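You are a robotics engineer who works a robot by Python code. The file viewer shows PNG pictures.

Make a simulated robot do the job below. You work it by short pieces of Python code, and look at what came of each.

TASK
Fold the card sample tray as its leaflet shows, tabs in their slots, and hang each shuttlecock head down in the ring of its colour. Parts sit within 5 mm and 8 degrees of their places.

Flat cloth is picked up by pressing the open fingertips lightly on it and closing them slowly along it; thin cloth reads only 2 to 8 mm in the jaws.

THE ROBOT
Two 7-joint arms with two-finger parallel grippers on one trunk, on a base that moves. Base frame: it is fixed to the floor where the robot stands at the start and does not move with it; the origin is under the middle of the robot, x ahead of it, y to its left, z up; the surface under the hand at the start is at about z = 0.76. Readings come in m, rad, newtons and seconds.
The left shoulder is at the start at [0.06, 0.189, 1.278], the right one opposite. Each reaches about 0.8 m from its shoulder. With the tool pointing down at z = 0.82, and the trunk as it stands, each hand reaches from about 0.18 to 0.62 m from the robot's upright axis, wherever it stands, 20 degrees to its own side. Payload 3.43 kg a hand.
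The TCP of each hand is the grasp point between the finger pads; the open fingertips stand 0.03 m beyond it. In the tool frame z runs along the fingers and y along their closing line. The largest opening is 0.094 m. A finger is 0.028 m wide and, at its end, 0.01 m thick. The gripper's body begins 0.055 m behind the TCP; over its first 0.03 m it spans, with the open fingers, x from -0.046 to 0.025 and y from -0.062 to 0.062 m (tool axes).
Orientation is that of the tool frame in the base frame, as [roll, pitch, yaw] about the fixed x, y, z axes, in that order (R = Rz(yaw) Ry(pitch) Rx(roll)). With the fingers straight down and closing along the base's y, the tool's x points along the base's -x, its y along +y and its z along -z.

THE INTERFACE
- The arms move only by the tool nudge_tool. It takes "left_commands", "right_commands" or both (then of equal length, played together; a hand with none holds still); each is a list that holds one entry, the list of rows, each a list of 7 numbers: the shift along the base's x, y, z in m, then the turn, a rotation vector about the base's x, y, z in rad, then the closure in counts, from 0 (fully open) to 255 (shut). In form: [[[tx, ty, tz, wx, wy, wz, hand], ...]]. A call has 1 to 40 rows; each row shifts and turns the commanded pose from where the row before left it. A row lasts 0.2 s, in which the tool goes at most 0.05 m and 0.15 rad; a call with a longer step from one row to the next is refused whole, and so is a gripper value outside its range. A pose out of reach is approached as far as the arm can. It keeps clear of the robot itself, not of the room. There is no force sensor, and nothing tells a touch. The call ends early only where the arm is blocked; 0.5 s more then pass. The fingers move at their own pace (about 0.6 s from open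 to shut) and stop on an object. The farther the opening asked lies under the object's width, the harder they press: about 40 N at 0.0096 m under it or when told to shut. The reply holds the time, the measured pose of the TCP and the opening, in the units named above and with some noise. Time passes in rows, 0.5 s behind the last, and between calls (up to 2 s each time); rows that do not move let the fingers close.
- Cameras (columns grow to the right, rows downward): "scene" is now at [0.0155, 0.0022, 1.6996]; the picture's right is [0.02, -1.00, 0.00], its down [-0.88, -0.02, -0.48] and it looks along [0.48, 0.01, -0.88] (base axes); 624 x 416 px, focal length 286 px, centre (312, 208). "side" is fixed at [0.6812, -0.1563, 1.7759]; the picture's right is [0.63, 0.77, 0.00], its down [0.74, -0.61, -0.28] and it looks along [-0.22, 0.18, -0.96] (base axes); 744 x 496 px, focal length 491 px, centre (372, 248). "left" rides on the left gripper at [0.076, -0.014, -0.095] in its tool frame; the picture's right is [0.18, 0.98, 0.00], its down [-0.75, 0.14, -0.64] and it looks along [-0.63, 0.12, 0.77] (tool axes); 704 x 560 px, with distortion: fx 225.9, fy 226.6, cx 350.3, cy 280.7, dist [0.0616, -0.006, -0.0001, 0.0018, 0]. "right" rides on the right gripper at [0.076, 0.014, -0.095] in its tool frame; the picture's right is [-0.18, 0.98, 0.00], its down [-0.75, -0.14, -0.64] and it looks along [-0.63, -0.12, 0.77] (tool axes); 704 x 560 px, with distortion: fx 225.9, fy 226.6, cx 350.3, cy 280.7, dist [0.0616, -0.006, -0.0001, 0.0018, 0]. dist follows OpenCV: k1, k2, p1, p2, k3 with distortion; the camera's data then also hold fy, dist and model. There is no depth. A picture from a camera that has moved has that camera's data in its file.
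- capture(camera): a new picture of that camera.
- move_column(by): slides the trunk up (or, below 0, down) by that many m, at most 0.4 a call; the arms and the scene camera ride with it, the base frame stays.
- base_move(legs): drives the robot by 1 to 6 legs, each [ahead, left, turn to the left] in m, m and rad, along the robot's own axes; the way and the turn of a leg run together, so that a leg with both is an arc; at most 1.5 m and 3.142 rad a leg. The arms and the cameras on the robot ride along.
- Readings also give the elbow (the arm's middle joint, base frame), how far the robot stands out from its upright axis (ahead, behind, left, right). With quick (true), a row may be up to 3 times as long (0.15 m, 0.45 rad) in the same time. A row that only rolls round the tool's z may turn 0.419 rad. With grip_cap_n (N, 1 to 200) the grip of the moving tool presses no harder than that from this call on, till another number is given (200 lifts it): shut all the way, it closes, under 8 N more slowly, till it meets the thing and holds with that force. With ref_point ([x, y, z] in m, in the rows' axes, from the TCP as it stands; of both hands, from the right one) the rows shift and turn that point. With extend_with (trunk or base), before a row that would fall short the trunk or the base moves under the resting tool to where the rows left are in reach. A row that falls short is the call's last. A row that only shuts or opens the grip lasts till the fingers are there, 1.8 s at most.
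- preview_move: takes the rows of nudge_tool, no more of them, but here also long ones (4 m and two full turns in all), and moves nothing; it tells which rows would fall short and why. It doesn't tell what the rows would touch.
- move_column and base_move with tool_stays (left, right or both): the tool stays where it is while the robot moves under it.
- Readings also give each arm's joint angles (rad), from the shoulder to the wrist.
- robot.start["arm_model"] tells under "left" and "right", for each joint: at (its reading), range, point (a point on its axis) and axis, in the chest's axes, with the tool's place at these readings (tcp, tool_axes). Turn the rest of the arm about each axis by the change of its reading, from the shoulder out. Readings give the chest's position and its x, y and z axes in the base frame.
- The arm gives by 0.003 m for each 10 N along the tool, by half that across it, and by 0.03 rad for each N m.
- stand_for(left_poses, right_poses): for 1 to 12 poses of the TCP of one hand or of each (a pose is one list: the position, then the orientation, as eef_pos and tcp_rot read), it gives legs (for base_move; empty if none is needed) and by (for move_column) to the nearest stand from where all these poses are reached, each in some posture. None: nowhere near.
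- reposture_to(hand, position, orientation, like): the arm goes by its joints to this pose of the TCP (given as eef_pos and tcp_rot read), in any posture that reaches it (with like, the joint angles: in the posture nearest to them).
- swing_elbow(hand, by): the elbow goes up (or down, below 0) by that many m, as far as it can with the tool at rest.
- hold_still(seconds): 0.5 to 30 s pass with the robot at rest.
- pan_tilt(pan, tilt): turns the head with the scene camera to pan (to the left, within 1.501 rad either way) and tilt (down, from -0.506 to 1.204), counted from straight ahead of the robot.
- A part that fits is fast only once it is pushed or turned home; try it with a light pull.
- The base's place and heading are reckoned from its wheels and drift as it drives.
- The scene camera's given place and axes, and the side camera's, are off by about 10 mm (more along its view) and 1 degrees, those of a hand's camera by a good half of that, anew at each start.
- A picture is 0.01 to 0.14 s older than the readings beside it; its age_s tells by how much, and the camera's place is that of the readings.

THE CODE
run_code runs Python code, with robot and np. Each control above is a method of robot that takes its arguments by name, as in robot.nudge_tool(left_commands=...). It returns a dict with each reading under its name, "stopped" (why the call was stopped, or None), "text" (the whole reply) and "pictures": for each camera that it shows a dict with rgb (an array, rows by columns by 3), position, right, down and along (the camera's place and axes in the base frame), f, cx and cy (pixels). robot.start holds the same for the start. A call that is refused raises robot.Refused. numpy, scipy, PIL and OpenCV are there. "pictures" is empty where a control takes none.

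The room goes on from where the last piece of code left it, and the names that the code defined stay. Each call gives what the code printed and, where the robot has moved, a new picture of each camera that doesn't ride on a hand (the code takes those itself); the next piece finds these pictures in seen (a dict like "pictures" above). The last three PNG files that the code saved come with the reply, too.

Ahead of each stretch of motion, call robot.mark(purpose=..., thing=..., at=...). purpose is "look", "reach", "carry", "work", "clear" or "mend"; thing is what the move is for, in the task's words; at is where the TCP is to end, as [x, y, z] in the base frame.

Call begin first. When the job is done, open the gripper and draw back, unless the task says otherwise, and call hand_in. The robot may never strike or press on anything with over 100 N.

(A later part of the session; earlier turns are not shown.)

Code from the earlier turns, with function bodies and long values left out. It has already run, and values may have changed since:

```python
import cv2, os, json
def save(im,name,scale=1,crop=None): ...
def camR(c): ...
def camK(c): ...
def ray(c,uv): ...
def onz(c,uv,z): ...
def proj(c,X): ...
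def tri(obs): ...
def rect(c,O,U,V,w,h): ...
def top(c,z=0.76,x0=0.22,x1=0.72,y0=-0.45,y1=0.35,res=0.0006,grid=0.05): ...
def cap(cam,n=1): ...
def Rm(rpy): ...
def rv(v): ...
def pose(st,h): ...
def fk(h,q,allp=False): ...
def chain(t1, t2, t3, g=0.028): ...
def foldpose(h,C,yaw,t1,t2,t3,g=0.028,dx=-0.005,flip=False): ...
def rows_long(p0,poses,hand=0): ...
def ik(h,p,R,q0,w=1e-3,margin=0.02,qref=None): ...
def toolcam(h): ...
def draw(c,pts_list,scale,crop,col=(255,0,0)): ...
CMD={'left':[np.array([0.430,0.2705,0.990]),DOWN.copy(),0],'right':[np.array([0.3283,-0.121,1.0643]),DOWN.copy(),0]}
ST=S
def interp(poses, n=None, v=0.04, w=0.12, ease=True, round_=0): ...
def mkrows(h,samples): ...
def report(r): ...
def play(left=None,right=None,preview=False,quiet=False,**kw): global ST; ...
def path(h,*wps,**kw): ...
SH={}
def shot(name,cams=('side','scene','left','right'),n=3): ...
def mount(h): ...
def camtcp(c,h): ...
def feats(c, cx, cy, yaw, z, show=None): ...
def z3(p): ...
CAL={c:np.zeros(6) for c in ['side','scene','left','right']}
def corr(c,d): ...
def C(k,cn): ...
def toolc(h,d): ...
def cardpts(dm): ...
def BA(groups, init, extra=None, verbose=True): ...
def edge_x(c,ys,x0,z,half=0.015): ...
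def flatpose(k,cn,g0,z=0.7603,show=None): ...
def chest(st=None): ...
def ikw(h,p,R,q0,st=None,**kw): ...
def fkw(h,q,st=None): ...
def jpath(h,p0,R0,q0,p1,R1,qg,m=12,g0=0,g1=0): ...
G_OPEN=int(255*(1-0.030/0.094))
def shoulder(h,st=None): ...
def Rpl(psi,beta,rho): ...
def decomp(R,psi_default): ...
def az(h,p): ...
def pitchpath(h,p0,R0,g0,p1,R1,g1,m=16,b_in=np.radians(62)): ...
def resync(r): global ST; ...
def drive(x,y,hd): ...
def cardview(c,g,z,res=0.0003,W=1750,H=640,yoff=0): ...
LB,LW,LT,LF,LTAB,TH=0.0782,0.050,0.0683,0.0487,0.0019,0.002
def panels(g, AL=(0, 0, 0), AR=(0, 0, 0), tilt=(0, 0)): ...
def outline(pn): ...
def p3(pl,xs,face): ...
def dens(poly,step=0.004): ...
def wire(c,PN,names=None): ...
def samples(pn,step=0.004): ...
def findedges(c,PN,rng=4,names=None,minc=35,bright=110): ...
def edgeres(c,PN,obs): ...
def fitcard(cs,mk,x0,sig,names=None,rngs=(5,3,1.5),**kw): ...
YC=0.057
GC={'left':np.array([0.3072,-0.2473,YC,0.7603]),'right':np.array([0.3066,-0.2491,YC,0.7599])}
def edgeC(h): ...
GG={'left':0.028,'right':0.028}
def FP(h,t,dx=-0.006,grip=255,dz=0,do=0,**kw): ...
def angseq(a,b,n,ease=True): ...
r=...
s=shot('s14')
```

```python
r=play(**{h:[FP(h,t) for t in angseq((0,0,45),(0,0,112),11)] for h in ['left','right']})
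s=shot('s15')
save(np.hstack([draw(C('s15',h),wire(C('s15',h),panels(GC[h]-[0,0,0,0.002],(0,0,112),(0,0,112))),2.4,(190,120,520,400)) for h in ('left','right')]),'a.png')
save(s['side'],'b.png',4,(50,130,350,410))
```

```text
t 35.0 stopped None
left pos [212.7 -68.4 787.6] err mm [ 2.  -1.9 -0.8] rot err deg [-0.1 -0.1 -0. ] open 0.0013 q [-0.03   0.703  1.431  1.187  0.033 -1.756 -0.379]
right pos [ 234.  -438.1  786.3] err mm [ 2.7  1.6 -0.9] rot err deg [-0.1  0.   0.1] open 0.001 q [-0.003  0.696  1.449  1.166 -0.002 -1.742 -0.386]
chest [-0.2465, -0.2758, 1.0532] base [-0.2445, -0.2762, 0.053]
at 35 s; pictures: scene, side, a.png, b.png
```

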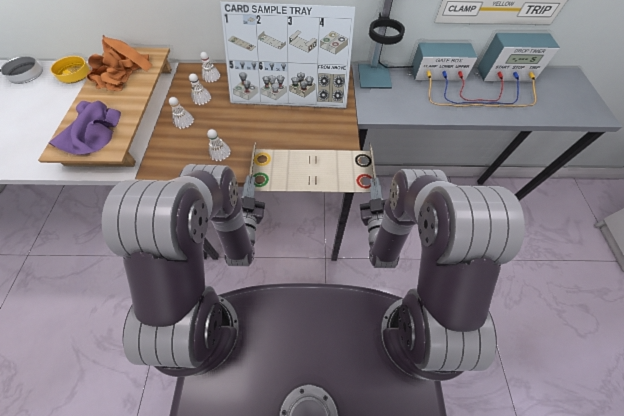

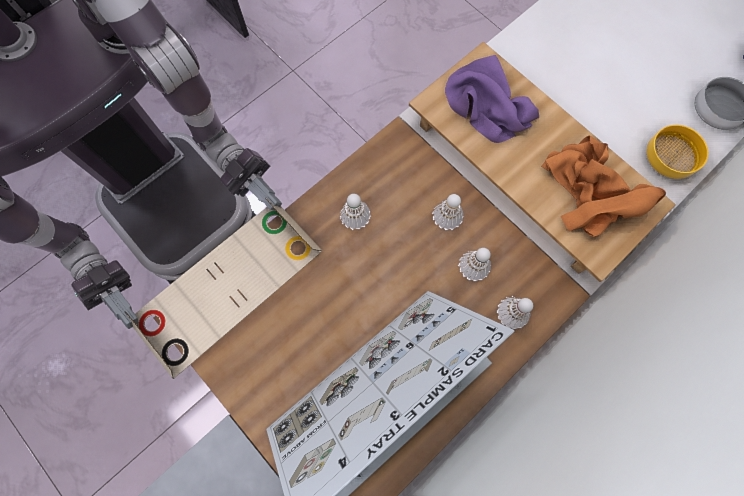

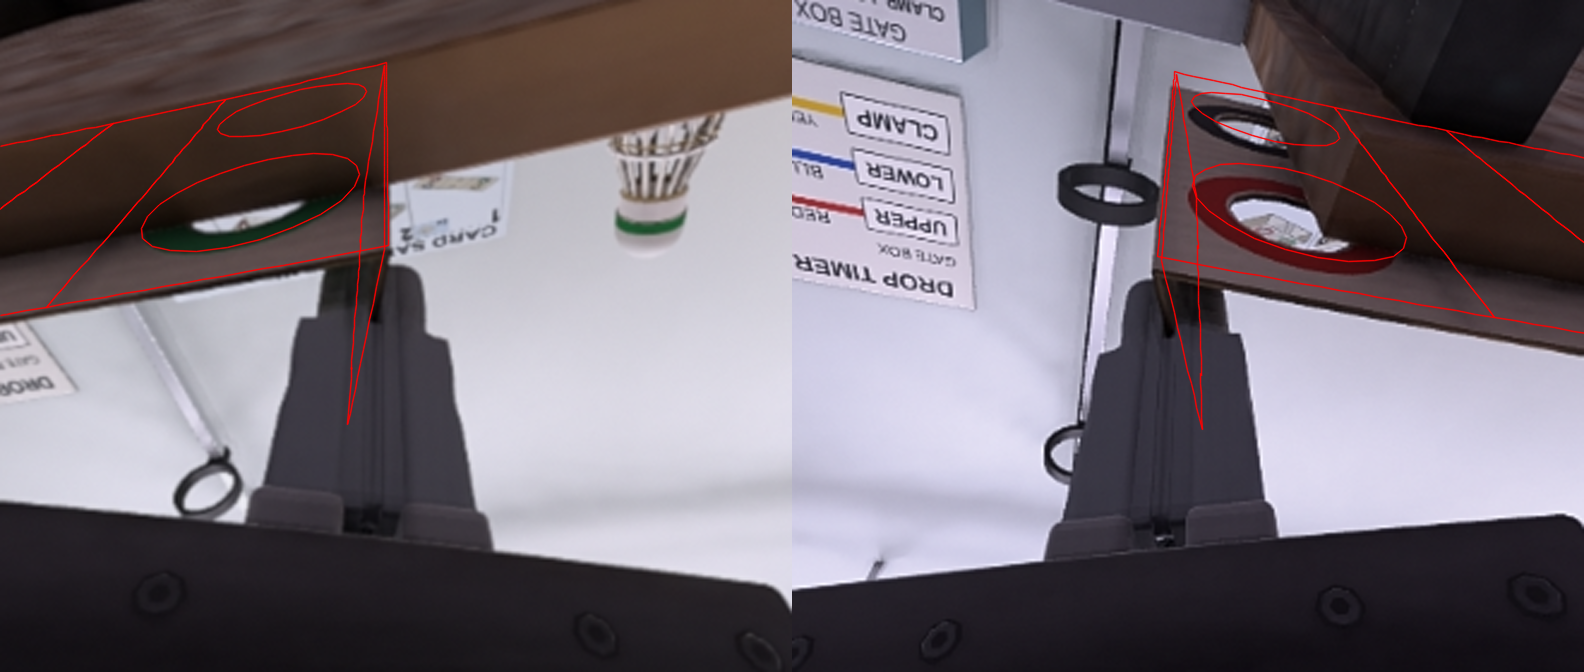

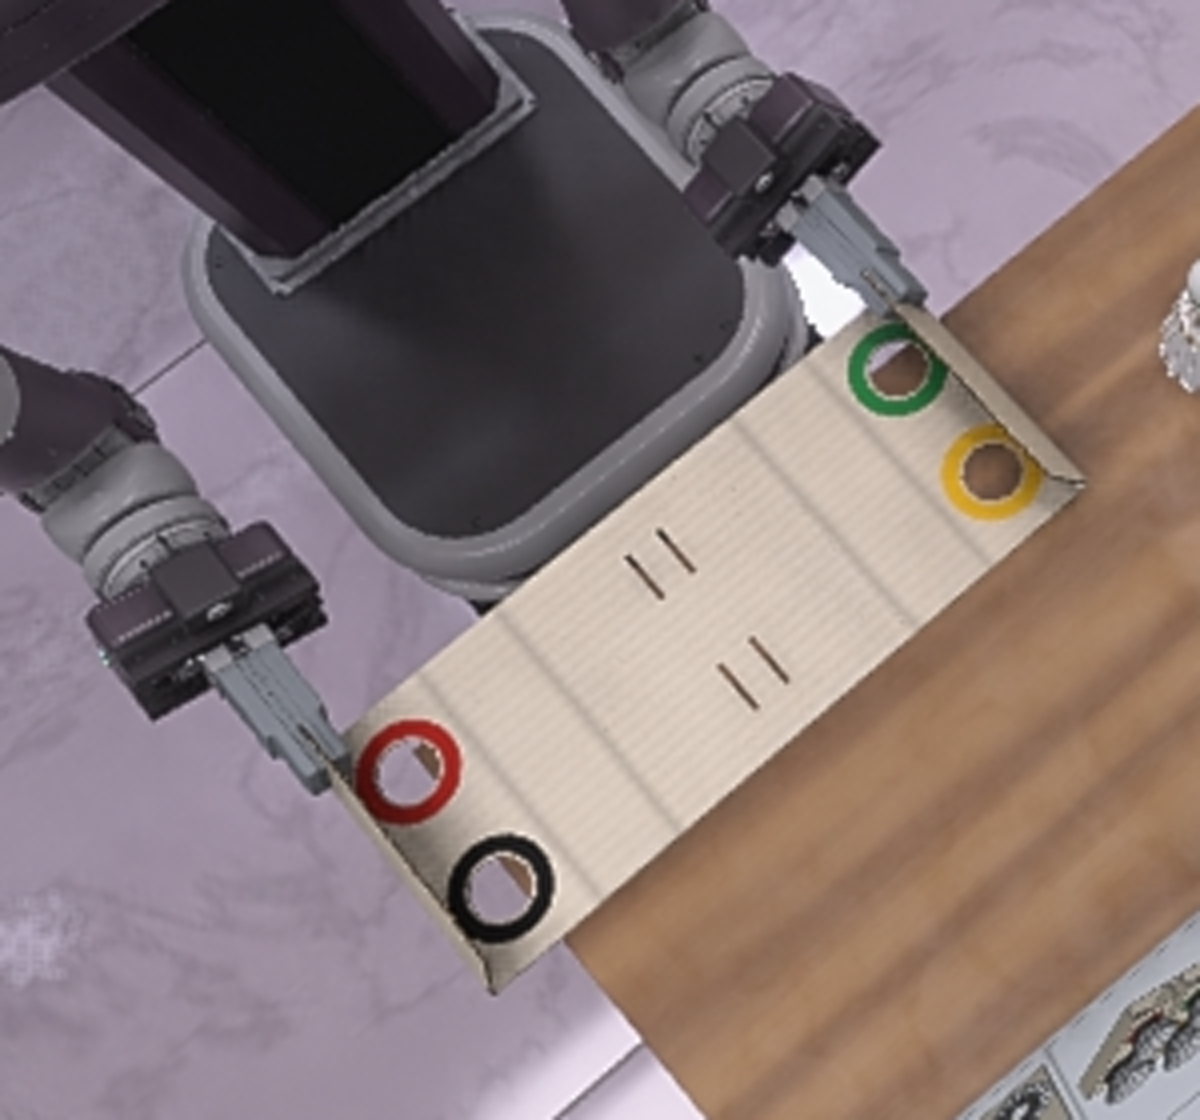

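```python
def toolpt(h,uv,zt):
    c=toolc(h,CAL[h]);d=ray(c,uv)[0];return c['position']+d*(zt-c['position'][2])/d[2]
def bright(a,g=0.5): return (255*(np.asarray(a)/255.)**g).astype(np.uint8)
save(np.hstack([bright(cv2.resize(SH['s15'][h]['rgb'][140:290,290:410],None,fx=6,fy=6,interpolation=cv2.INTER_CUBIC)) for h in ('left','right')]),'a.png')
print(toolpt('right',(341.2,233.3),0.005)*1000,toolpt('right',(348.3,155.8),0.165)*1000,toolpt('left',(352,225),0.005)*1000)
for h in ['left','right']: print(camtcp(SH['s15'][h],h)[0]*1000-CMD[h][0]*1000)
c=C('s15','side')
x=fitcard([c],lambda v:panels([v[0],v[1],v[2],0.7595],(0,v[3],112),(0,v[4],112)),[0.3125,-0.2454,0.058,0,0],[.003,.003,.01,3,3],names=['B','WL','WR','TL','TR']);print(x[:3]*1000,x[3:])
```

```text
[27.083  0.044  5.   ] [ 25.837  -0.69  165.   ] [27.393  0.206  5.   ]
[ 2.369  0.032 -1.403]
[2.367 0.155 0.368]
n [300] mad [0.09]
[ 315.174 -245.385   59.999] [-0.577 -0.219]
at 35 s; pictures: a.png
```

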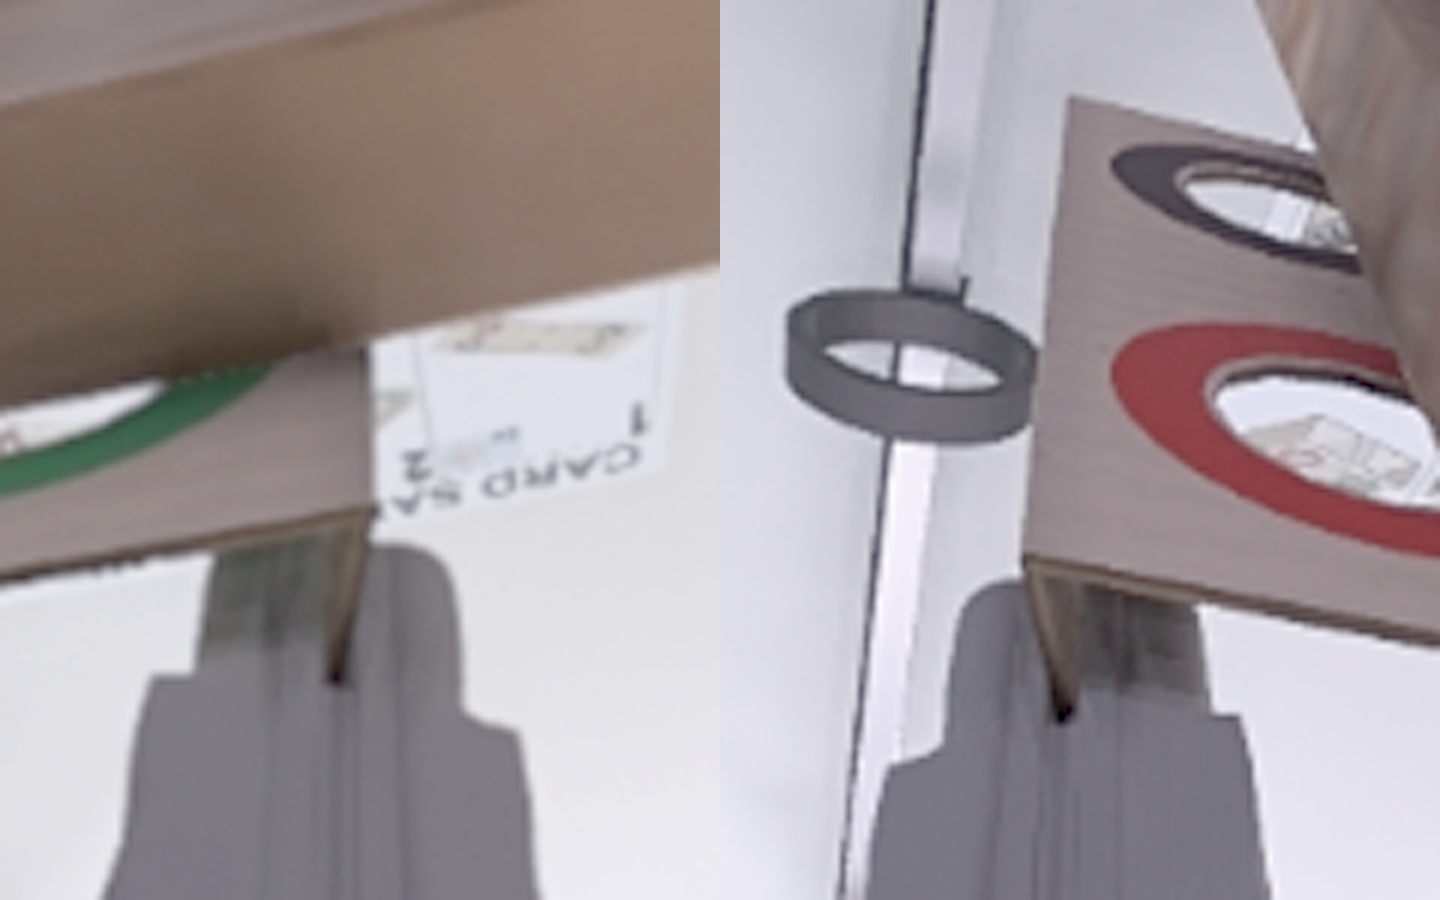

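```python
def angpath(pts,n,ease=True):
    pts=np.array(pts,float);d=np.abs(np.diff(pts.sum(1)))+0.3*np.abs(np.diff(pts,axis=0)).sum(1);s=np.r_[0,np.cumsum(d)]
    vel=np.ones(n)
    if ease and n>=4: vel[0]=vel[-1]=0.4;vel[1]=vel[-2]=0.8
    t=np.cumsum(vel)/vel.sum()*s[-1];return np.array([np.interp(t,s,pts[:,k]) for k in range(3)]).T
robot.mark(purpose='work',thing='card sample tray: fold both ring panels up',at=list(map(float,FP('right',(0,90,90))[0])))
r=play(**{h:[FP(h,t) for t in angpath([(0,0,112),(0,24,92),(0,65,90)],11)] for h in ['left','right']})
s=shot('s16')
save(np.hstack([bright(draw(C('s16',h),wire(C('s16',h),panels(GC[h]+[0.002,0,0,-0.002],(0,65,90),(0,65,90))),1.6,(100,0,600,400)),0.7) for h in ('left','right')]),'a.png')
save(s['side'],'b.png',4,(50,130,350,410))
x=fitcard([C('s16','side')],lambda v:panels([v[0],v[1],v[2],v[3]],(v[4],65,90),(v[5],65,90)),[0.315,-0.2454,0.06,0.7595,0,0],[.003,.003,.01,.003,3,3],names=['B','WL','WR']);print(x[:4]*1000,x[4:])
```

```text
t 37.5 stopped None
left pos [ 216.5 -120.5  835.7] err mm [ 2.7  0.2 -0.4] rot err deg [-0.1  0.1  0.3] open 0.0012 q [-0.284  0.501  1.395  1.381  0.297 -1.7   -1.096]
right pos [ 230.7 -385.1  834.9] err mm [ 2.5  0.4 -0. ] rot err deg [-0.1 -0.  -0.6] open 0.0009 q [-0.265  0.492  1.421  1.356  0.272 -1.695 -1.103]
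chest [-0.2468, -0.2759, 1.0532] base [-0.2445, -0.2762, 0.053]
n [178] mad [0.07]
[ 316.7   -243.793   56.115  760.555] [2.532 0.774]
at 38 s; pictures: scene, side, a.png, b.png
```

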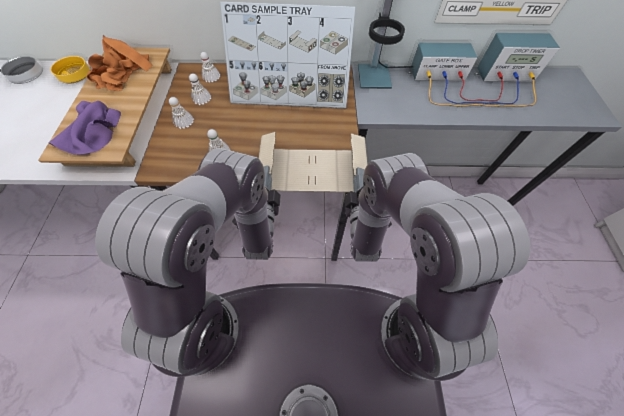

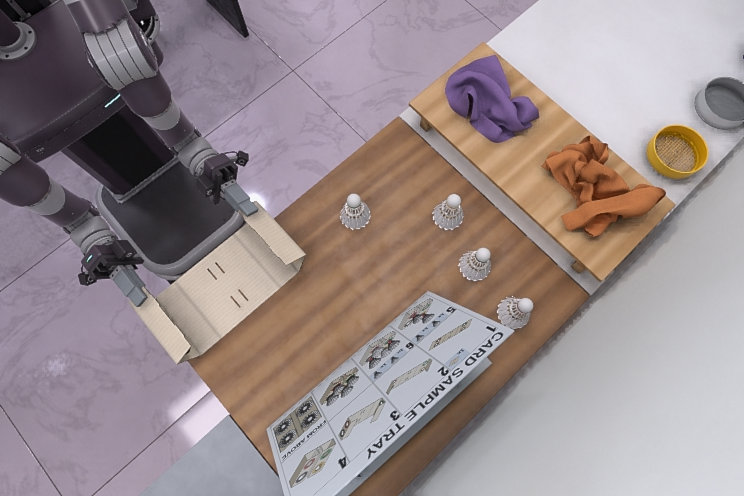

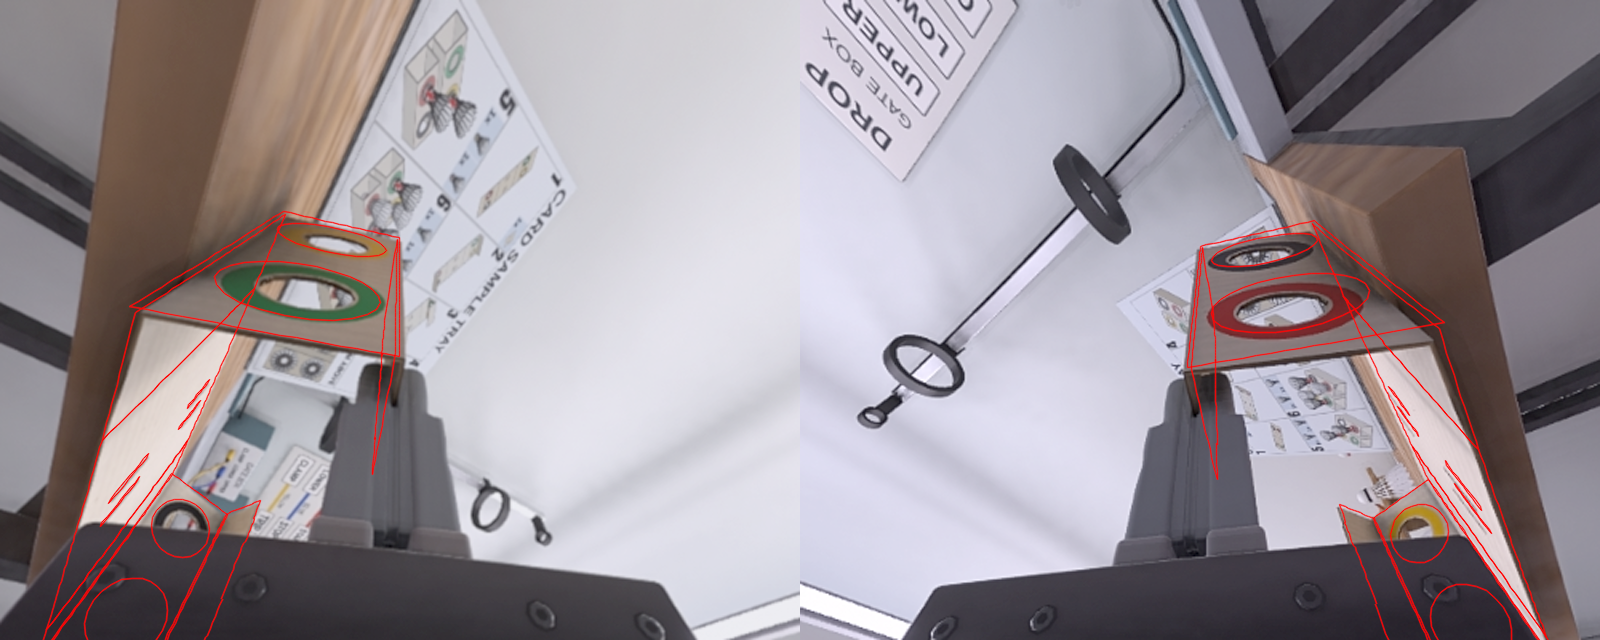

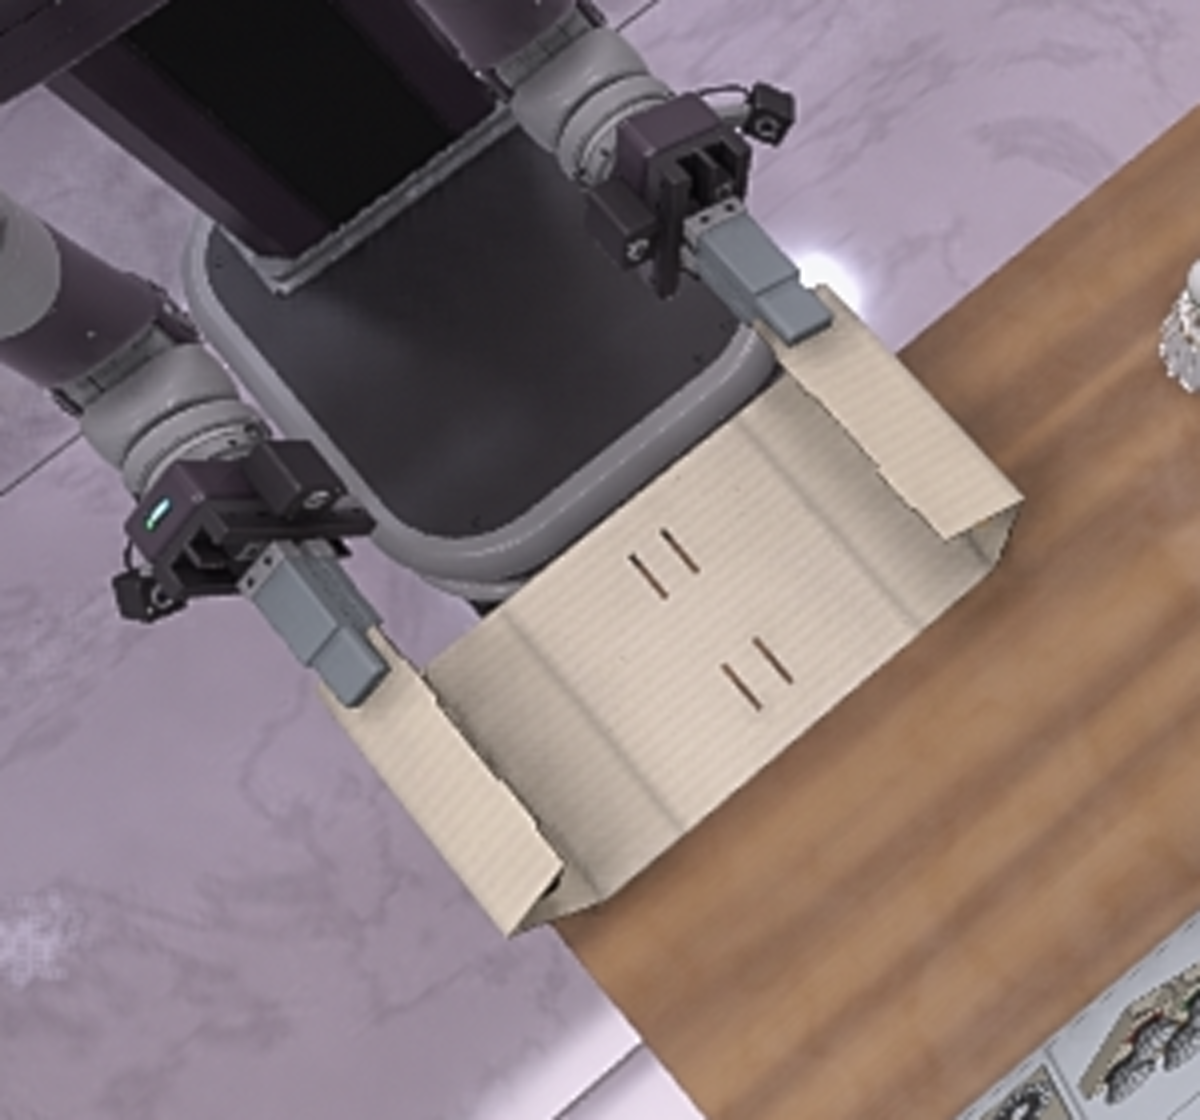

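```python
def section(c,g,AL=None,AR=None,xo=-0.08,res=0.00022,y0=-0.175,y1=0.175,z0=-0.02,z1=0.10,gam=0.65):
    Rz=rv([0,0,g[2]]);W=int((y1-y0)/res);H=int((z1-z0)/res);O=np.array([g[0],g[1],g[3]])+Rz@np.array([xo,y1,z1])
    a=bright(rect(c,O,Rz@np.array([0,-res,0]),[0,0,-res],W,H),gam).copy()
    px=lambda y,z:(int(round((y1-y)/res)),int(round((z1-z)/res)))
    for y in np.arange(np.ceil(y0/0.01)*0.01,y1,0.01):
        for z in np.arange(np.ceil(z0/0.01)*0.01,z1,0.01): cv2.drawMarker(a,px(y,z),(0,0,255),0,3,1)
        if round(y*100)%2==0: cv2.putText(a,'%d'%round(y*1000),(px(y,0)[0]-12,12),0,0.4,(0,0,255),1)
    for z in np.arange(np.ceil(z0/0.01)*0.01,z1,0.01): cv2.putText(a,'%d'%round(z*1000),(2,px(0,z)[1]+4),0,0.4,(0,0,255),1)
    for s,A in ((1,AL),(-1,AR)):
        if A is None: continue
        pts=[(0,0),(s*LB,0)];an=0
        for L,t in zip((LW,LT,LF),A):
            an+=np.radians(t);pts.append((pts[-1][0]+s*L*np.cos(an),pts[-1][1]+L*np.sin(an)))
        for p,q in zip(pts[:-1],pts[1:]): cv2.line(a,px(*p),px(*q),(255,0,0),1,cv2.LINE_AA)
    return a
GB=np.array([0.3095,-0.2478,0.057,0.7595])
save(np.vstack([section(C('s16',h),GB,(0,65,90),(0,65,90)) for h in ('left','right')]),'a.png')
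for h in ['left','right']: print(camtcp(SH['s16'][h],h)[0]*1000-CMD[h][0]*1000)
```

```text
[ 3.002  1.129 -0.961]
[ 2.341 -0.351 -1.732]
at 38 s; pictures: a.png
```

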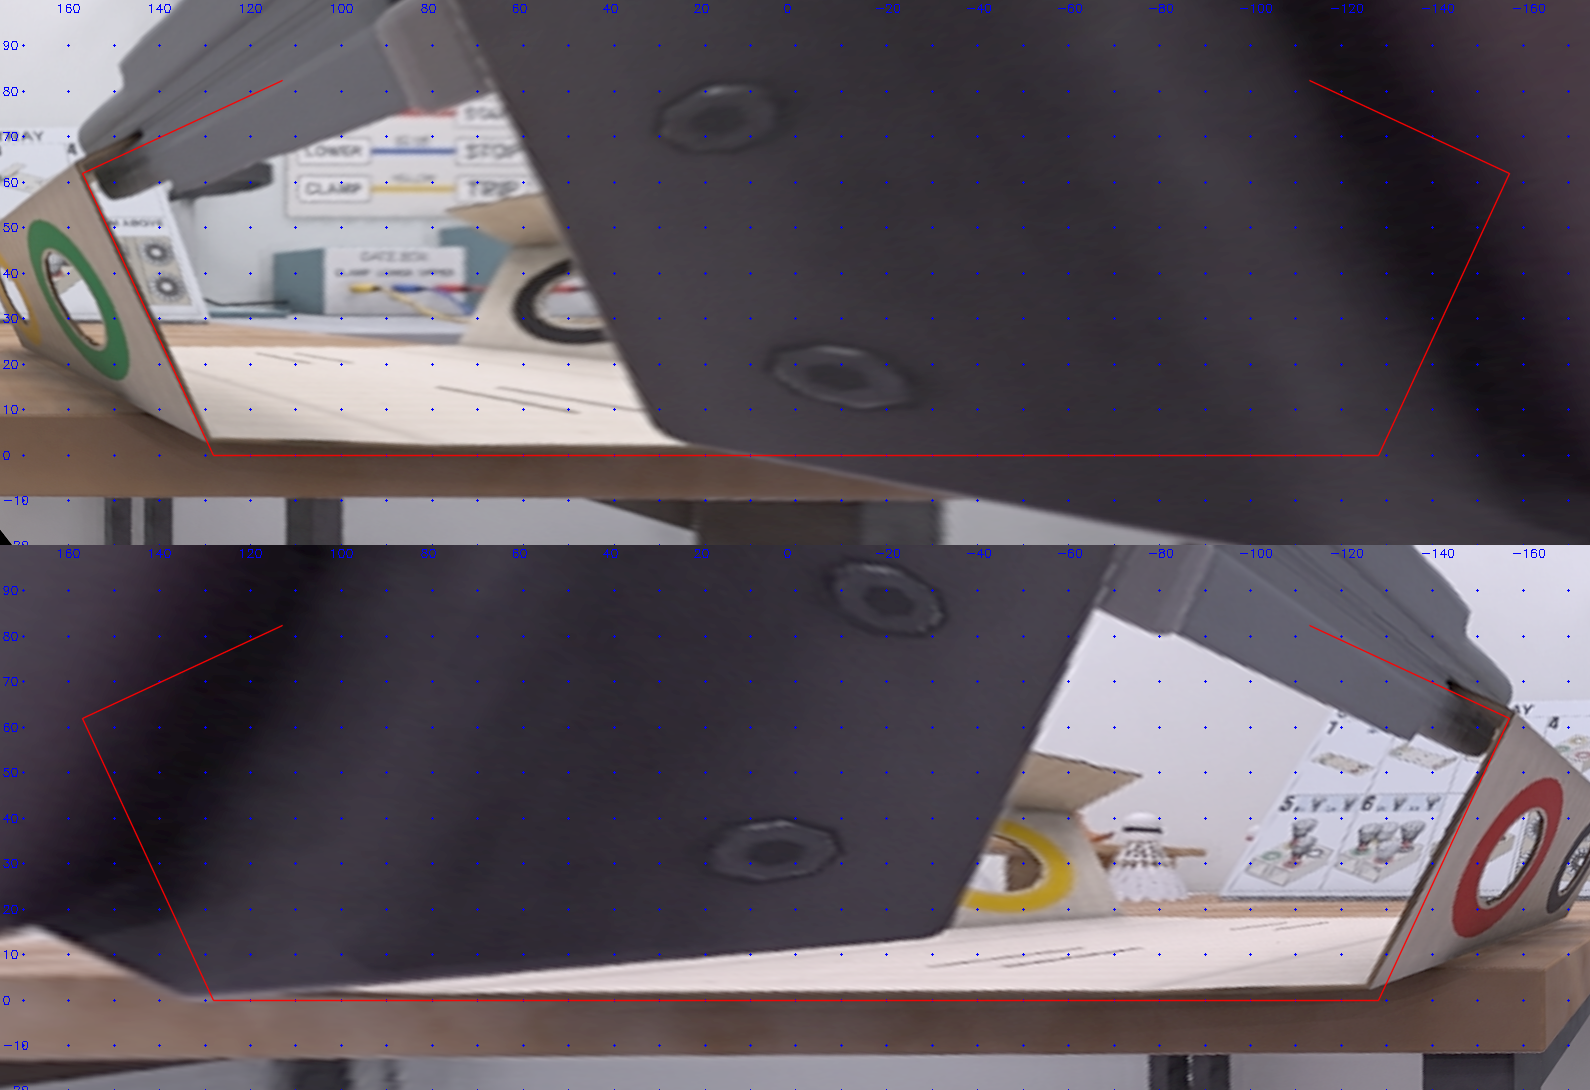

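```python
r=play(**{h:[FP(h,t,dz=-0.0005) for t in angpath([(0,65,90),(0,90,90),(0,109,86)],8)]+[FP(h,t,dz=-0.0005) for t in angpath([(0,109,86),(0,90,89)],4)] for h in ['left','right']})
s=shot('s17')
GB=np.array([0.3095,-0.2468,0.057,0.7603])
save(np.vstack([section(C('s17',h),GB,(0,90,89),(0,90,89)) for h in ('left','right')]),'a.png')
save(s['side'],'b.png',4,(50,130,350,410))
```

```text
t 40.3 stopped None
left pos [ 218.8 -152.3  829.8] err mm [ 3.2 -0.1 -0.9] rot err deg [-0.1  0.  -0.1] open 0.0012 q [-0.414  0.562  1.344  1.361  0.419 -1.688 -1.499]
right pos [ 227.8 -351.7  827.9] err mm [ 1.4  2.3 -1.6] rot err deg [-0.4 -0.2  0. ] open 0.0009 q [-0.398  0.552  1.375  1.339  0.396 -1.691 -1.511]
chest [-0.2468, -0.2758, 1.0532] base [-0.2445, -0.2762, 0.053]
at 40 s; pictures: scene, side, a.png, b.png
```

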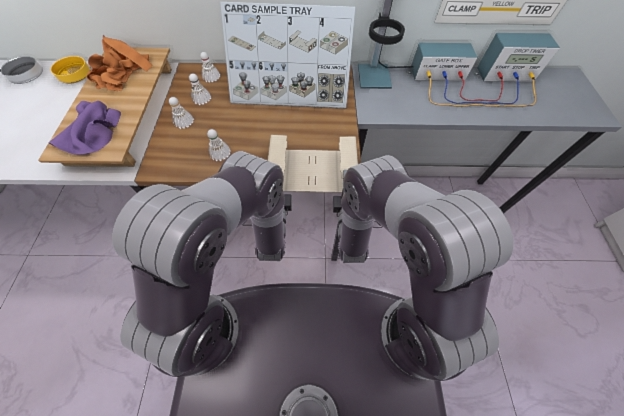

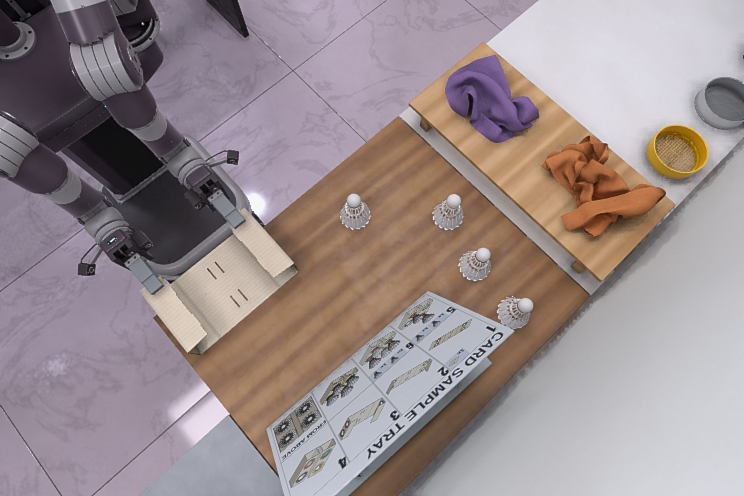

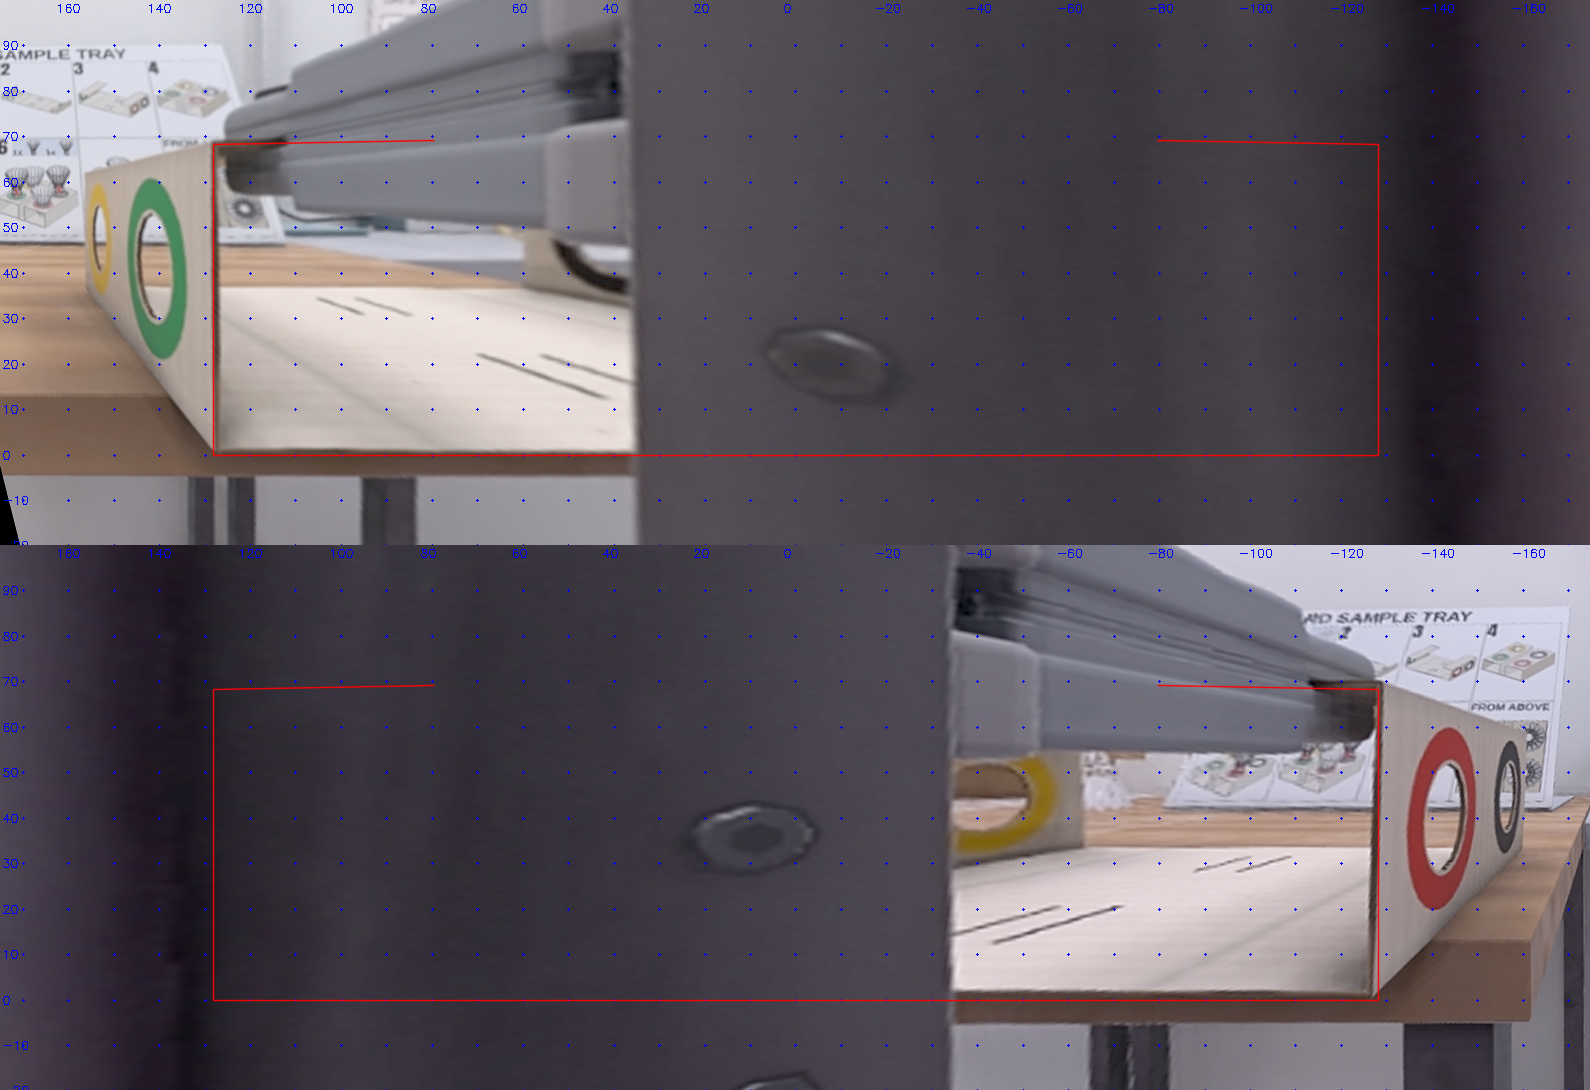

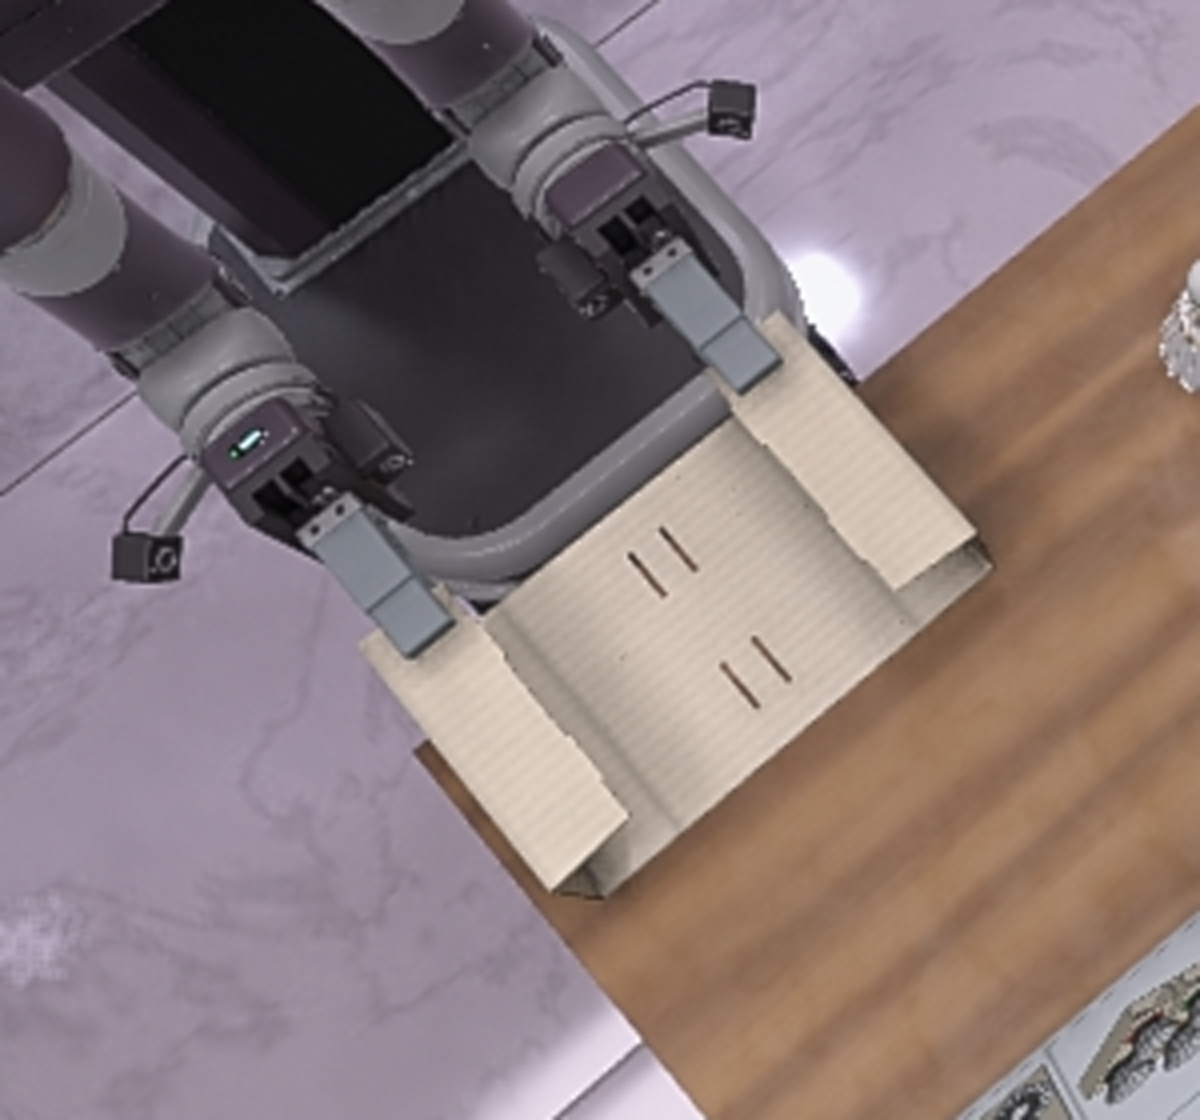

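```python
from scipy.spatial import cKDTree
def boxpts(lo,hi,st=0.008):
    ax=[np.linspace(a,b,max(2,int((b-a)/st)+1)) for a,b in zip(lo,hi)];g=np.array(np.meshgrid(*ax,indexing='ij')).reshape(3,-1).T
    m=np.zeros(len(g),bool)
    for k in range(3): m|=np.isclose(g[:,k],lo[k])|np.isclose(g[:,k],hi[k])
    return g[m]
def handpts(h,op=0.002):
    s=-1 if h=='left' else 1;o=op/2;F=[]
    for q in (1,-1):
        F+=[boxpts([-.013,o,.005],[.013,o+.010,.03],.004)*[1,q,1],boxpts([-.014,o,-.055],[.014,o+.019,.005],.006)*[1,q,1]]
    B=[boxpts([-.025,-.055,-.112],[.025,.055,-.055]),boxpts([-.046,-.018,-.1],[-.02,.018,-.055]),boxpts([.066,s*.014-.018,-.125],[.104,s*.014+.018,-.088]),boxpts([.03,-.006,-.145],[.08,.012*s+.006,-.12])]
    th=np.linspace(0,2*np.pi,24,endpoint=False)
    B.append(np.array([[.042*np.cos(t),.042*np.sin(t),z] for t in th for z in np.arange(-.24,-.11,.01)]))
    return np.vstack(F),np.vstack(B)
def cardcloud(PN,names):
    return np.vstack([p3(PN[n],np.array(np.meshgrid(np.linspace(-.08,.08,41),np.linspace(0,PN[n][4],16))).reshape(2,-1).T,0) for n in names])
def segd(a,b,c,d):
    t=np.linspace(0,1,15)[:,None];return np.linalg.norm((a+(b-a)*t)[:,None]-(c+(d-c)*t)[None],axis=2).min()
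def armsegs(h,q):
    c,Rc=chest();T,Q,pts=fk(h,q,True);pts=[c+Rc@p for p in pts];return [(pts[2],pts[3]),(pts[3],pts[5])]
def blocked(cam,X,PN,names):
    for n in names:
        o,ex,u,nn,L=PN[n];d=X-cam;den=d@nn
        if abs(den)<1e-9: continue
        t=((o-cam)@nn)/den
        if 0<t<0.97:
            q=cam+t*d-o
            if abs(q@ex)<0.084 and -0.004<q@u<L+0.005: return True
    return False
RB=rv([0,0,GB[2]]);CB=np.array([GB[0],GB[1],GB[3]])
def cw(x,y,z): return CB+RB@np.array([x,y,z])
def presspose(h,pt,yaw,beta,rho):
    R=Rpl(GB[2]+np.radians(yaw),np.radians(beta),np.radians(rho));F,_=handpts(h,0.0)
    F=F[F[:,2]>0.029]@R.T;low=F[F[:,2]<F[:,2].min()+0.0005].mean(0)
    return np.array(pt)-low,R
HP={h:handpts(h) for h in ['left','right']}
oth=[];qs=[];q=np.array(ST['right_joint angles'])
for t1 in (0,30,50,70,90):
    p,R,_=FP('right',(t1,90,90));oth.append(np.vstack(HP['right'])@R.T+p);q,_,_=ikw('right',p,R,q);qs.append(q)
To=cKDTree(np.vstack(oth));PN=panels(GB,(0,90,90),(90,90,90))
Tc=cKDTree(np.vstack([cardcloud(panels(GB,(0,a,b),(t1,90,90)),['TL','FL','TR','FR']) for t1,a,b in ((0,90,90),(45,80,80),(70,95,95),(90,90,90))]))
print('rho now',np.degrees(decomp(CMD['left'][1],0)))
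res=[]
for X,Y in [(-0.03,0.04),(-0.03,0.055),(-0.01,0.04),(-0.01,0.03)]:
  for yaw in (-15,-25,-35,-45):
    for beta in (75,65,55,45):
      for rho in (-90,-120,-150,-180):
        p,R=presspose('left',cw(X,Y,0.001),yaw,beta,rho);pts=np.vstack(HP['left'])@R.T+p
        d1=To.query(pts)[0].min();d2=Tc.query(pts)[0].min()
        b=HP['left'][1]@R.T+p;bb=(b-CB)@RB;d3=bb[bb[:,0]>-0.085,2].min() if (bb[:,0]>-0.085).any() else 1
        if min(d1,d2,d3)<0.008: continue
        tc=toolc('left',CAL['left']);cam=p+R@tc['position'];vis=0
        for x in (-0.04,0.04):
            W=cw(x,-0.0103,0.001);uv=proj(tc,R.T@(W-p))[0]
            vis+=(not blocked(cam,W,PN,['TL','FL'])) and 10<uv[0]<694 and 10<uv[1]<330 and not(uv[1]>220 and 305<uv[0]<385)
        q,e1,e2=ikw('left',p,R,ST['left_joint angles'])
        if e1>0.001: continue
        d4=min(segd(*a,*b) for qq in qs for a in armsegs('left',q) for b in armsegs('right',qq))
        res.append((vis,round(min(d1,d2,d3),3),X,Y,yaw,beta,rho,round(d1,3),round(d2,3),round(d3,3),round(d4,3),np.round(q,2)))
res.sort(key=lambda r:(-r[0],-r[1]))
for x in res[:25]: print(x)
```

```text
rho now [ 3.266 90.    89.   ]
at 40 s; pictures: none, as the robot has not moved
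```

```python
res=[];near=[]
for X,Y in [(-0.03,0.04),(-0.03,0.055),(-0.01,0.04),(-0.01,0.03)]:
  for yaw in (-15,-25,-35,-45):
    for beta in (75,65,55,45,35):
      for rho in (90,120,150,170):
        p,R=presspose('left',cw(X,Y,0.001),yaw,beta,rho);pts=np.vstack(HP['left'])@R.T+p
        d1=To.query(pts)[0].min();d2=Tc.query(pts)[0].min()
        b=HP['left'][1]@R.T+p;bb=(b-CB)@RB;d3=bb[bb[:,0]>-0.085,2].min() if (bb[:,0]>-0.085).any() else 1
        near.append((round(min(d1,d2,d3),3),X,Y,yaw,beta,rho,round(d1,3),round(d2,3),round(d3,3)))
        if min(d1,d2,d3)<0.006: continue
        tc=toolc('left',CAL['left']);cam=p+R@tc['position'];vis=0
        for x in (-0.04,0.04):
            W=cw(x,-0.0103,0.001);uv=proj(tc,R.T@(W-p))[0]
            vis+=int((not blocked(cam,W,PN,['TL','FL'])) and 10<uv[0]<694 and 10<uv[1]<330 and not(uv[1]>220 and 305<uv[0]<385))
        q,e1,e2=ikw('left',p,R,ST['left_joint angles'])
        d4=min(segd(*a,*b) for qq in qs for a in armsegs('left',q) for b in armsegs('right',qq))
        res.append((vis,round(min(d1,d2,d3),3),X,Y,yaw,beta,rho,round(d1,3),round(d2,3),round(d3,3),round(d4,3),round(e1,3),np.round(q,2)))
res.sort(key=lambda r:(-r[0],-r[1]))
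for x in res[:25]: print(*x)
for x in sorted(near,reverse=True)[:8]: print(*x)
```

```text
0.004 -0.03 0.055 -25 75 120 0.017 0.004 0.065
0.003 -0.03 0.055 -15 75 150 0.003 0.012 1
0.003 -0.03 0.04 -15 45 90 0.003 0.004 0.059
0.002 -0.01 0.04 -15 45 90 0.016 0.002 0.041
0.002 -0.01 0.03 -15 65 120 0.004 0.002 0.015
0.002 -0.01 0.03 -15 65 90 0.002 0.002 0.027
0.002 -0.01 0.03 -15 55 120 0.011 0.002 0.027
0.002 -0.01 0.03 -15 55 90 0.003 0.002 0.034
at 40 s; pictures: none, as the robot has not moved
```

```python
Tc=cKDTree(np.vstack([cardcloud(panels(GB,(0,a,b),(t1,90,90)),['TL','FL','TR','FR']) for t1,a,b in ((0,90,90),(45,85,85),(70,90,90),(90,90,90))]))
def evalpose(p,R):
    pts=np.vstack(HP['left'])@R.T+p
    d1=To.query(pts)[0].min();d2=Tc.query(pts)[0].min()
    b=HP['left'][1]@R.T+p;bb=(b-CB)@RB;d3=bb[bb[:,0]>-0.055,2].min() if (bb[:,0]>-0.055).any() else 1
    tc=toolc('left',CAL['left']);cam=p+R@tc['position'];vis=0
    for x in (-0.04,0.04):
        W=cw(x,-0.0103,0.001);uv=proj(tc,R.T@(W-p))[0]
        vis+=int(cam[2]>CB[2]+0.015 and (not blocked(cam,W,PN,['TL','FL'])) and 10<uv[0]<694 and 10<uv[1]<330 and not(uv[1]>220 and 305<uv[0]<385))
    return vis,d1,d2,d3
res=[]
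for X,Y in [(-0.04,0.04),(-0.04,0.055),(-0.04,0.068),(0,0.03),(0.03,0.03),(0.05,0.03)]:
  for yaw in (0,-12,-22,-32,-42):
    for beta in ((84,77,70,60) if X<-0.03 else (40,30,20)):
      for rho in (90,110,130,150,175):
        p,R=presspose('left',cw(X,Y,0.001),yaw,beta,rho);vis,d1,d2,d3=evalpose(p,R)
        if min(d1,d2,d3)<0.008: continue
        q,e1,e2=ikw('left',p,R,ST['left_joint angles'])
        d4=min(segd(*a,*b) for qq in qs[-2:] for a in armsegs('left',q) for b in armsegs('right',qq))
        res.append((vis,round(min(d1,d2,d3),3),X,Y,yaw,beta,rho,round(d1,3),round(d2,3),round(d3,3),round(d4,3),round(e1,3),np.round(q,2)))
res.sort(key=lambda r:(-r[0],-r[1]))
for x in res[:30]: print(*x)
for Y in (0.06,0.078):
  for yaw in (-30,-40,-50):
    R=Rpl(GB[2]+np.radians(yaw),np.pi/2,np.pi/2);p=cw(-0.08+0.015,Y,0)-R[:,2]*0.03
    q,e1,e2=ikw('left',p,R,ST['left_joint angles']);print('pinch',Y,yaw,evalpose(p,R),min(segd(*a,*b) for qq in qs[-2:] for a in armsegs('left',q) for b in armsegs('right',qq)),q)
```

```text
1 0.017 0 0.03 0 20 90 0.019 0.017 0.074 0.115 0.0 [-0.36  0.64  0.79  1.02 -0.32  0.39 -0.93]
1 0.017 0.03 0.03 0 20 90 0.029 0.017 0.065 0.124 0.0 [-0.33  0.77  0.65  0.96 -0.26  0.45 -1.01]
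1 0.017 0.05 0.03 0 20 90 0.043 0.017 0.065 0.127 0.0 [-0.32  0.86  0.56  0.9  -0.23  0.5  -1.06]
1 0.014 0.03 0.03 0 30 90 0.019 0.014 0.052 0.124 0.0 [-0.36  0.96  0.13  1.54  1.67 -0.18 -2.92]
1 0.013 -0.04 0.068 -32 84 175 0.017 0.013 1 0.182 0.001 [-0.01  0.58  1.64  0.81 -0.56 -1.36 -2.98]
1 0.011 0 0.03 -12 20 90 0.024 0.011 0.071 0.126 0.0 [-0.32  0.66  0.7   1.12 -0.13  0.32 -1.34]
1 0.011 0.03 0.03 -12 20 90 0.039 0.011 0.065 0.134 0.0 [-0.3   0.78  0.61  1.02 -0.09  0.39 -1.4 ]
1 0.011 0.05 0.03 -12 20 90 0.05 0.011 0.065 0.136 0.0 [-0.29  0.86  0.54  0.94 -0.07  0.45 -1.43]
1 0.01 0 0.03 0 30 90 0.01 0.014 0.069 0.11 0.0 [-0.39  0.84  0.27  1.6   1.3  -0.2  -2.52]
0 0.017 -0.04 0.068 -22 84 90 0.017 0.023 1 0.148 0.0 [-0.14  0.76  1.27  1.21 -0.24 -1.56 -1.59]
0 0.016 -0.04 0.068 -22 77 90 0.016 0.016 1 0.146 0.0 [-0.15  0.65  1.25  1.31 -0.23 -1.41 -1.59]
0 0.014 -0.04 0.068 -22 77 130 0.019 0.014 1 0.15 0.0 [-0.14  0.61  1.27  1.31 -0.24 -1.39 -2.28]
0 0.014 -0.04 0.068 -32 84 90 0.031 0.014 1 0.183 0.0 [ 0.01  0.78  1.24  1.18 -0.56 -1.51 -1.6 ]
0 0.014 0.05 0.03 0 30 90 0.03 0.014 0.052 0.131 0.003 [-0.35  1.16 -0.21  1.65  1.72 -0.18 -2.98]
0 0.013 -0.04 0.055 -32 84 90 0.019 0.013 1 0.171 0.0 [-0.04  0.78  1.24  1.18 -0.51 -1.51 -1.59]
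0 0.012 -0.04 0.068 -22 84 110 0.022 0.012 1 0.156 0.0 [-0.11  0.73  1.28  1.2  -0.27 -1.54 -1.94]
0 0.012 -0.04 0.068 -22 84 130 0.012 0.014 1 0.151 0.0 [-0.13  0.72  1.3   1.2  -0.25 -1.54 -2.29]
0 0.012 -0.04 0.068 -22 77 110 0.022 0.012 1 0.154 0.0 [-0.11  0.63  1.26  1.31 -0.26 -1.4  -1.93]
0 0.011 -0.04 0.055 -22 77 110 0.011 0.017 1 0.142 0.0 [-0.17  0.64  1.25  1.31 -0.21 -1.39 -1.93]
0 0.011 -0.04 0.055 -32 84 110 0.025 0.011 1 0.178 0.0 [-0.02  0.75  1.26  1.16 -0.54 -1.49 -1.93]
0 0.01 -0.04 0.04 -32 84 110 0.013 0.01 1 0.164 0.0 [-0.07  0.76  1.25  1.16 -0.48 -1.49 -1.93]
0 0.01 -0.04 0.055 -22 84 110 0.01 0.023 1 0.144 0.0 [-0.16  0.74  1.28  1.2  -0.22 -1.54 -1.94]
0 0.01 -0.04 0.055 -32 84 130 0.015 0.01 1 0.173 0.0 [-0.03  0.73  1.29  1.14 -0.52 -1.48 -2.28]
0 0.01 -0.04 0.068 -22 70 90 0.016 0.01 1 0.144 0.0 [-0.16  0.57  1.21  1.4  -0.22 -1.25 -1.58]
0 0.009 -0.04 0.04 -32 77 110 0.012 0.009 1 0.162 0.0 [-0.08  0.66  1.23  1.26 -0.47 -1.34 -1.92]
0 0.009 -0.04 0.055 -22 70 110 0.01 0.009 1 0.14 0.0 [-0.17  0.55  1.21  1.39 -0.21 -1.23 -1.92]
0 0.009 -0.04 0.055 -32 77 110 0.025 0.009 1 0.175 0.0 [-0.03  0.65  1.23  1.26 -0.53 -1.34 -1.92]
0 0.009 -0.04 0.068 -22 70 110 0.022 0.009 1 0.152 0.0 [-0.12  0.55  1.21  1.39 -0.25 -1.23 -1.92]
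0 0.009 -0.04 0.068 -22 70 150 0.009 0.012 1 0.142 0.0 [-0.17  0.52  1.24  1.39 -0.21 -1.23 -2.62]
0 0.008 -0.04 0.055 -22 70 130 0.008 0.01 1 0.135 0.0 [-0.19  0.54  1.22  1.39 -0.19 -1.22 -2.27]
pinch 0.06 -30 (0, np.float64(0.01984816002602709), np.float64(0.03761144227245952), 1) 0.16957739619931692 [-0.054  0.895  1.296  1.09  -0.469 -1.694 -1.632]
pinch 0.06 -40 (0, np.float64(0.03649587196081546), np.float64(0.02860430724415568), 1) 0.1997979424746034 [ 0.084  0.922  1.241  1.051 -0.779 -1.622 -1.62 ]
pinch 0.06 -50 (0, np.float64(0.04465560906664539), np.float64(0.01836883177677578), 1) 0.21965897389959915 [ 0.177  0.973  1.154  1.001 -1.045 -1.563 -1.557]
pinch 0.078 -30 (0, np.float64(0.037774718230594105), np.float64(0.022001512190854323), 1) 0.18693439310932014 [ 0.024  0.893  1.3    1.087 -0.548 -1.688 -1.642]
pinch 0.078 -40 (0, np.float64(0.054474095748943345), np.float64(0.014833029734432082), 1) 0.21470415473447552 [ 0.154  0.925  1.237  1.046 -0.849 -1.614 -1.619]
pinch 0.078 -50 (0, np.float64(0.062373205540751146), np.float64(0.006837135202091485), 1) 0.23211672165246852 [ 0.238  0.979  1.145  0.994 -1.107 -1.559 -1.548]
at 40 s; pictures: none, as the robot has not moved
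```

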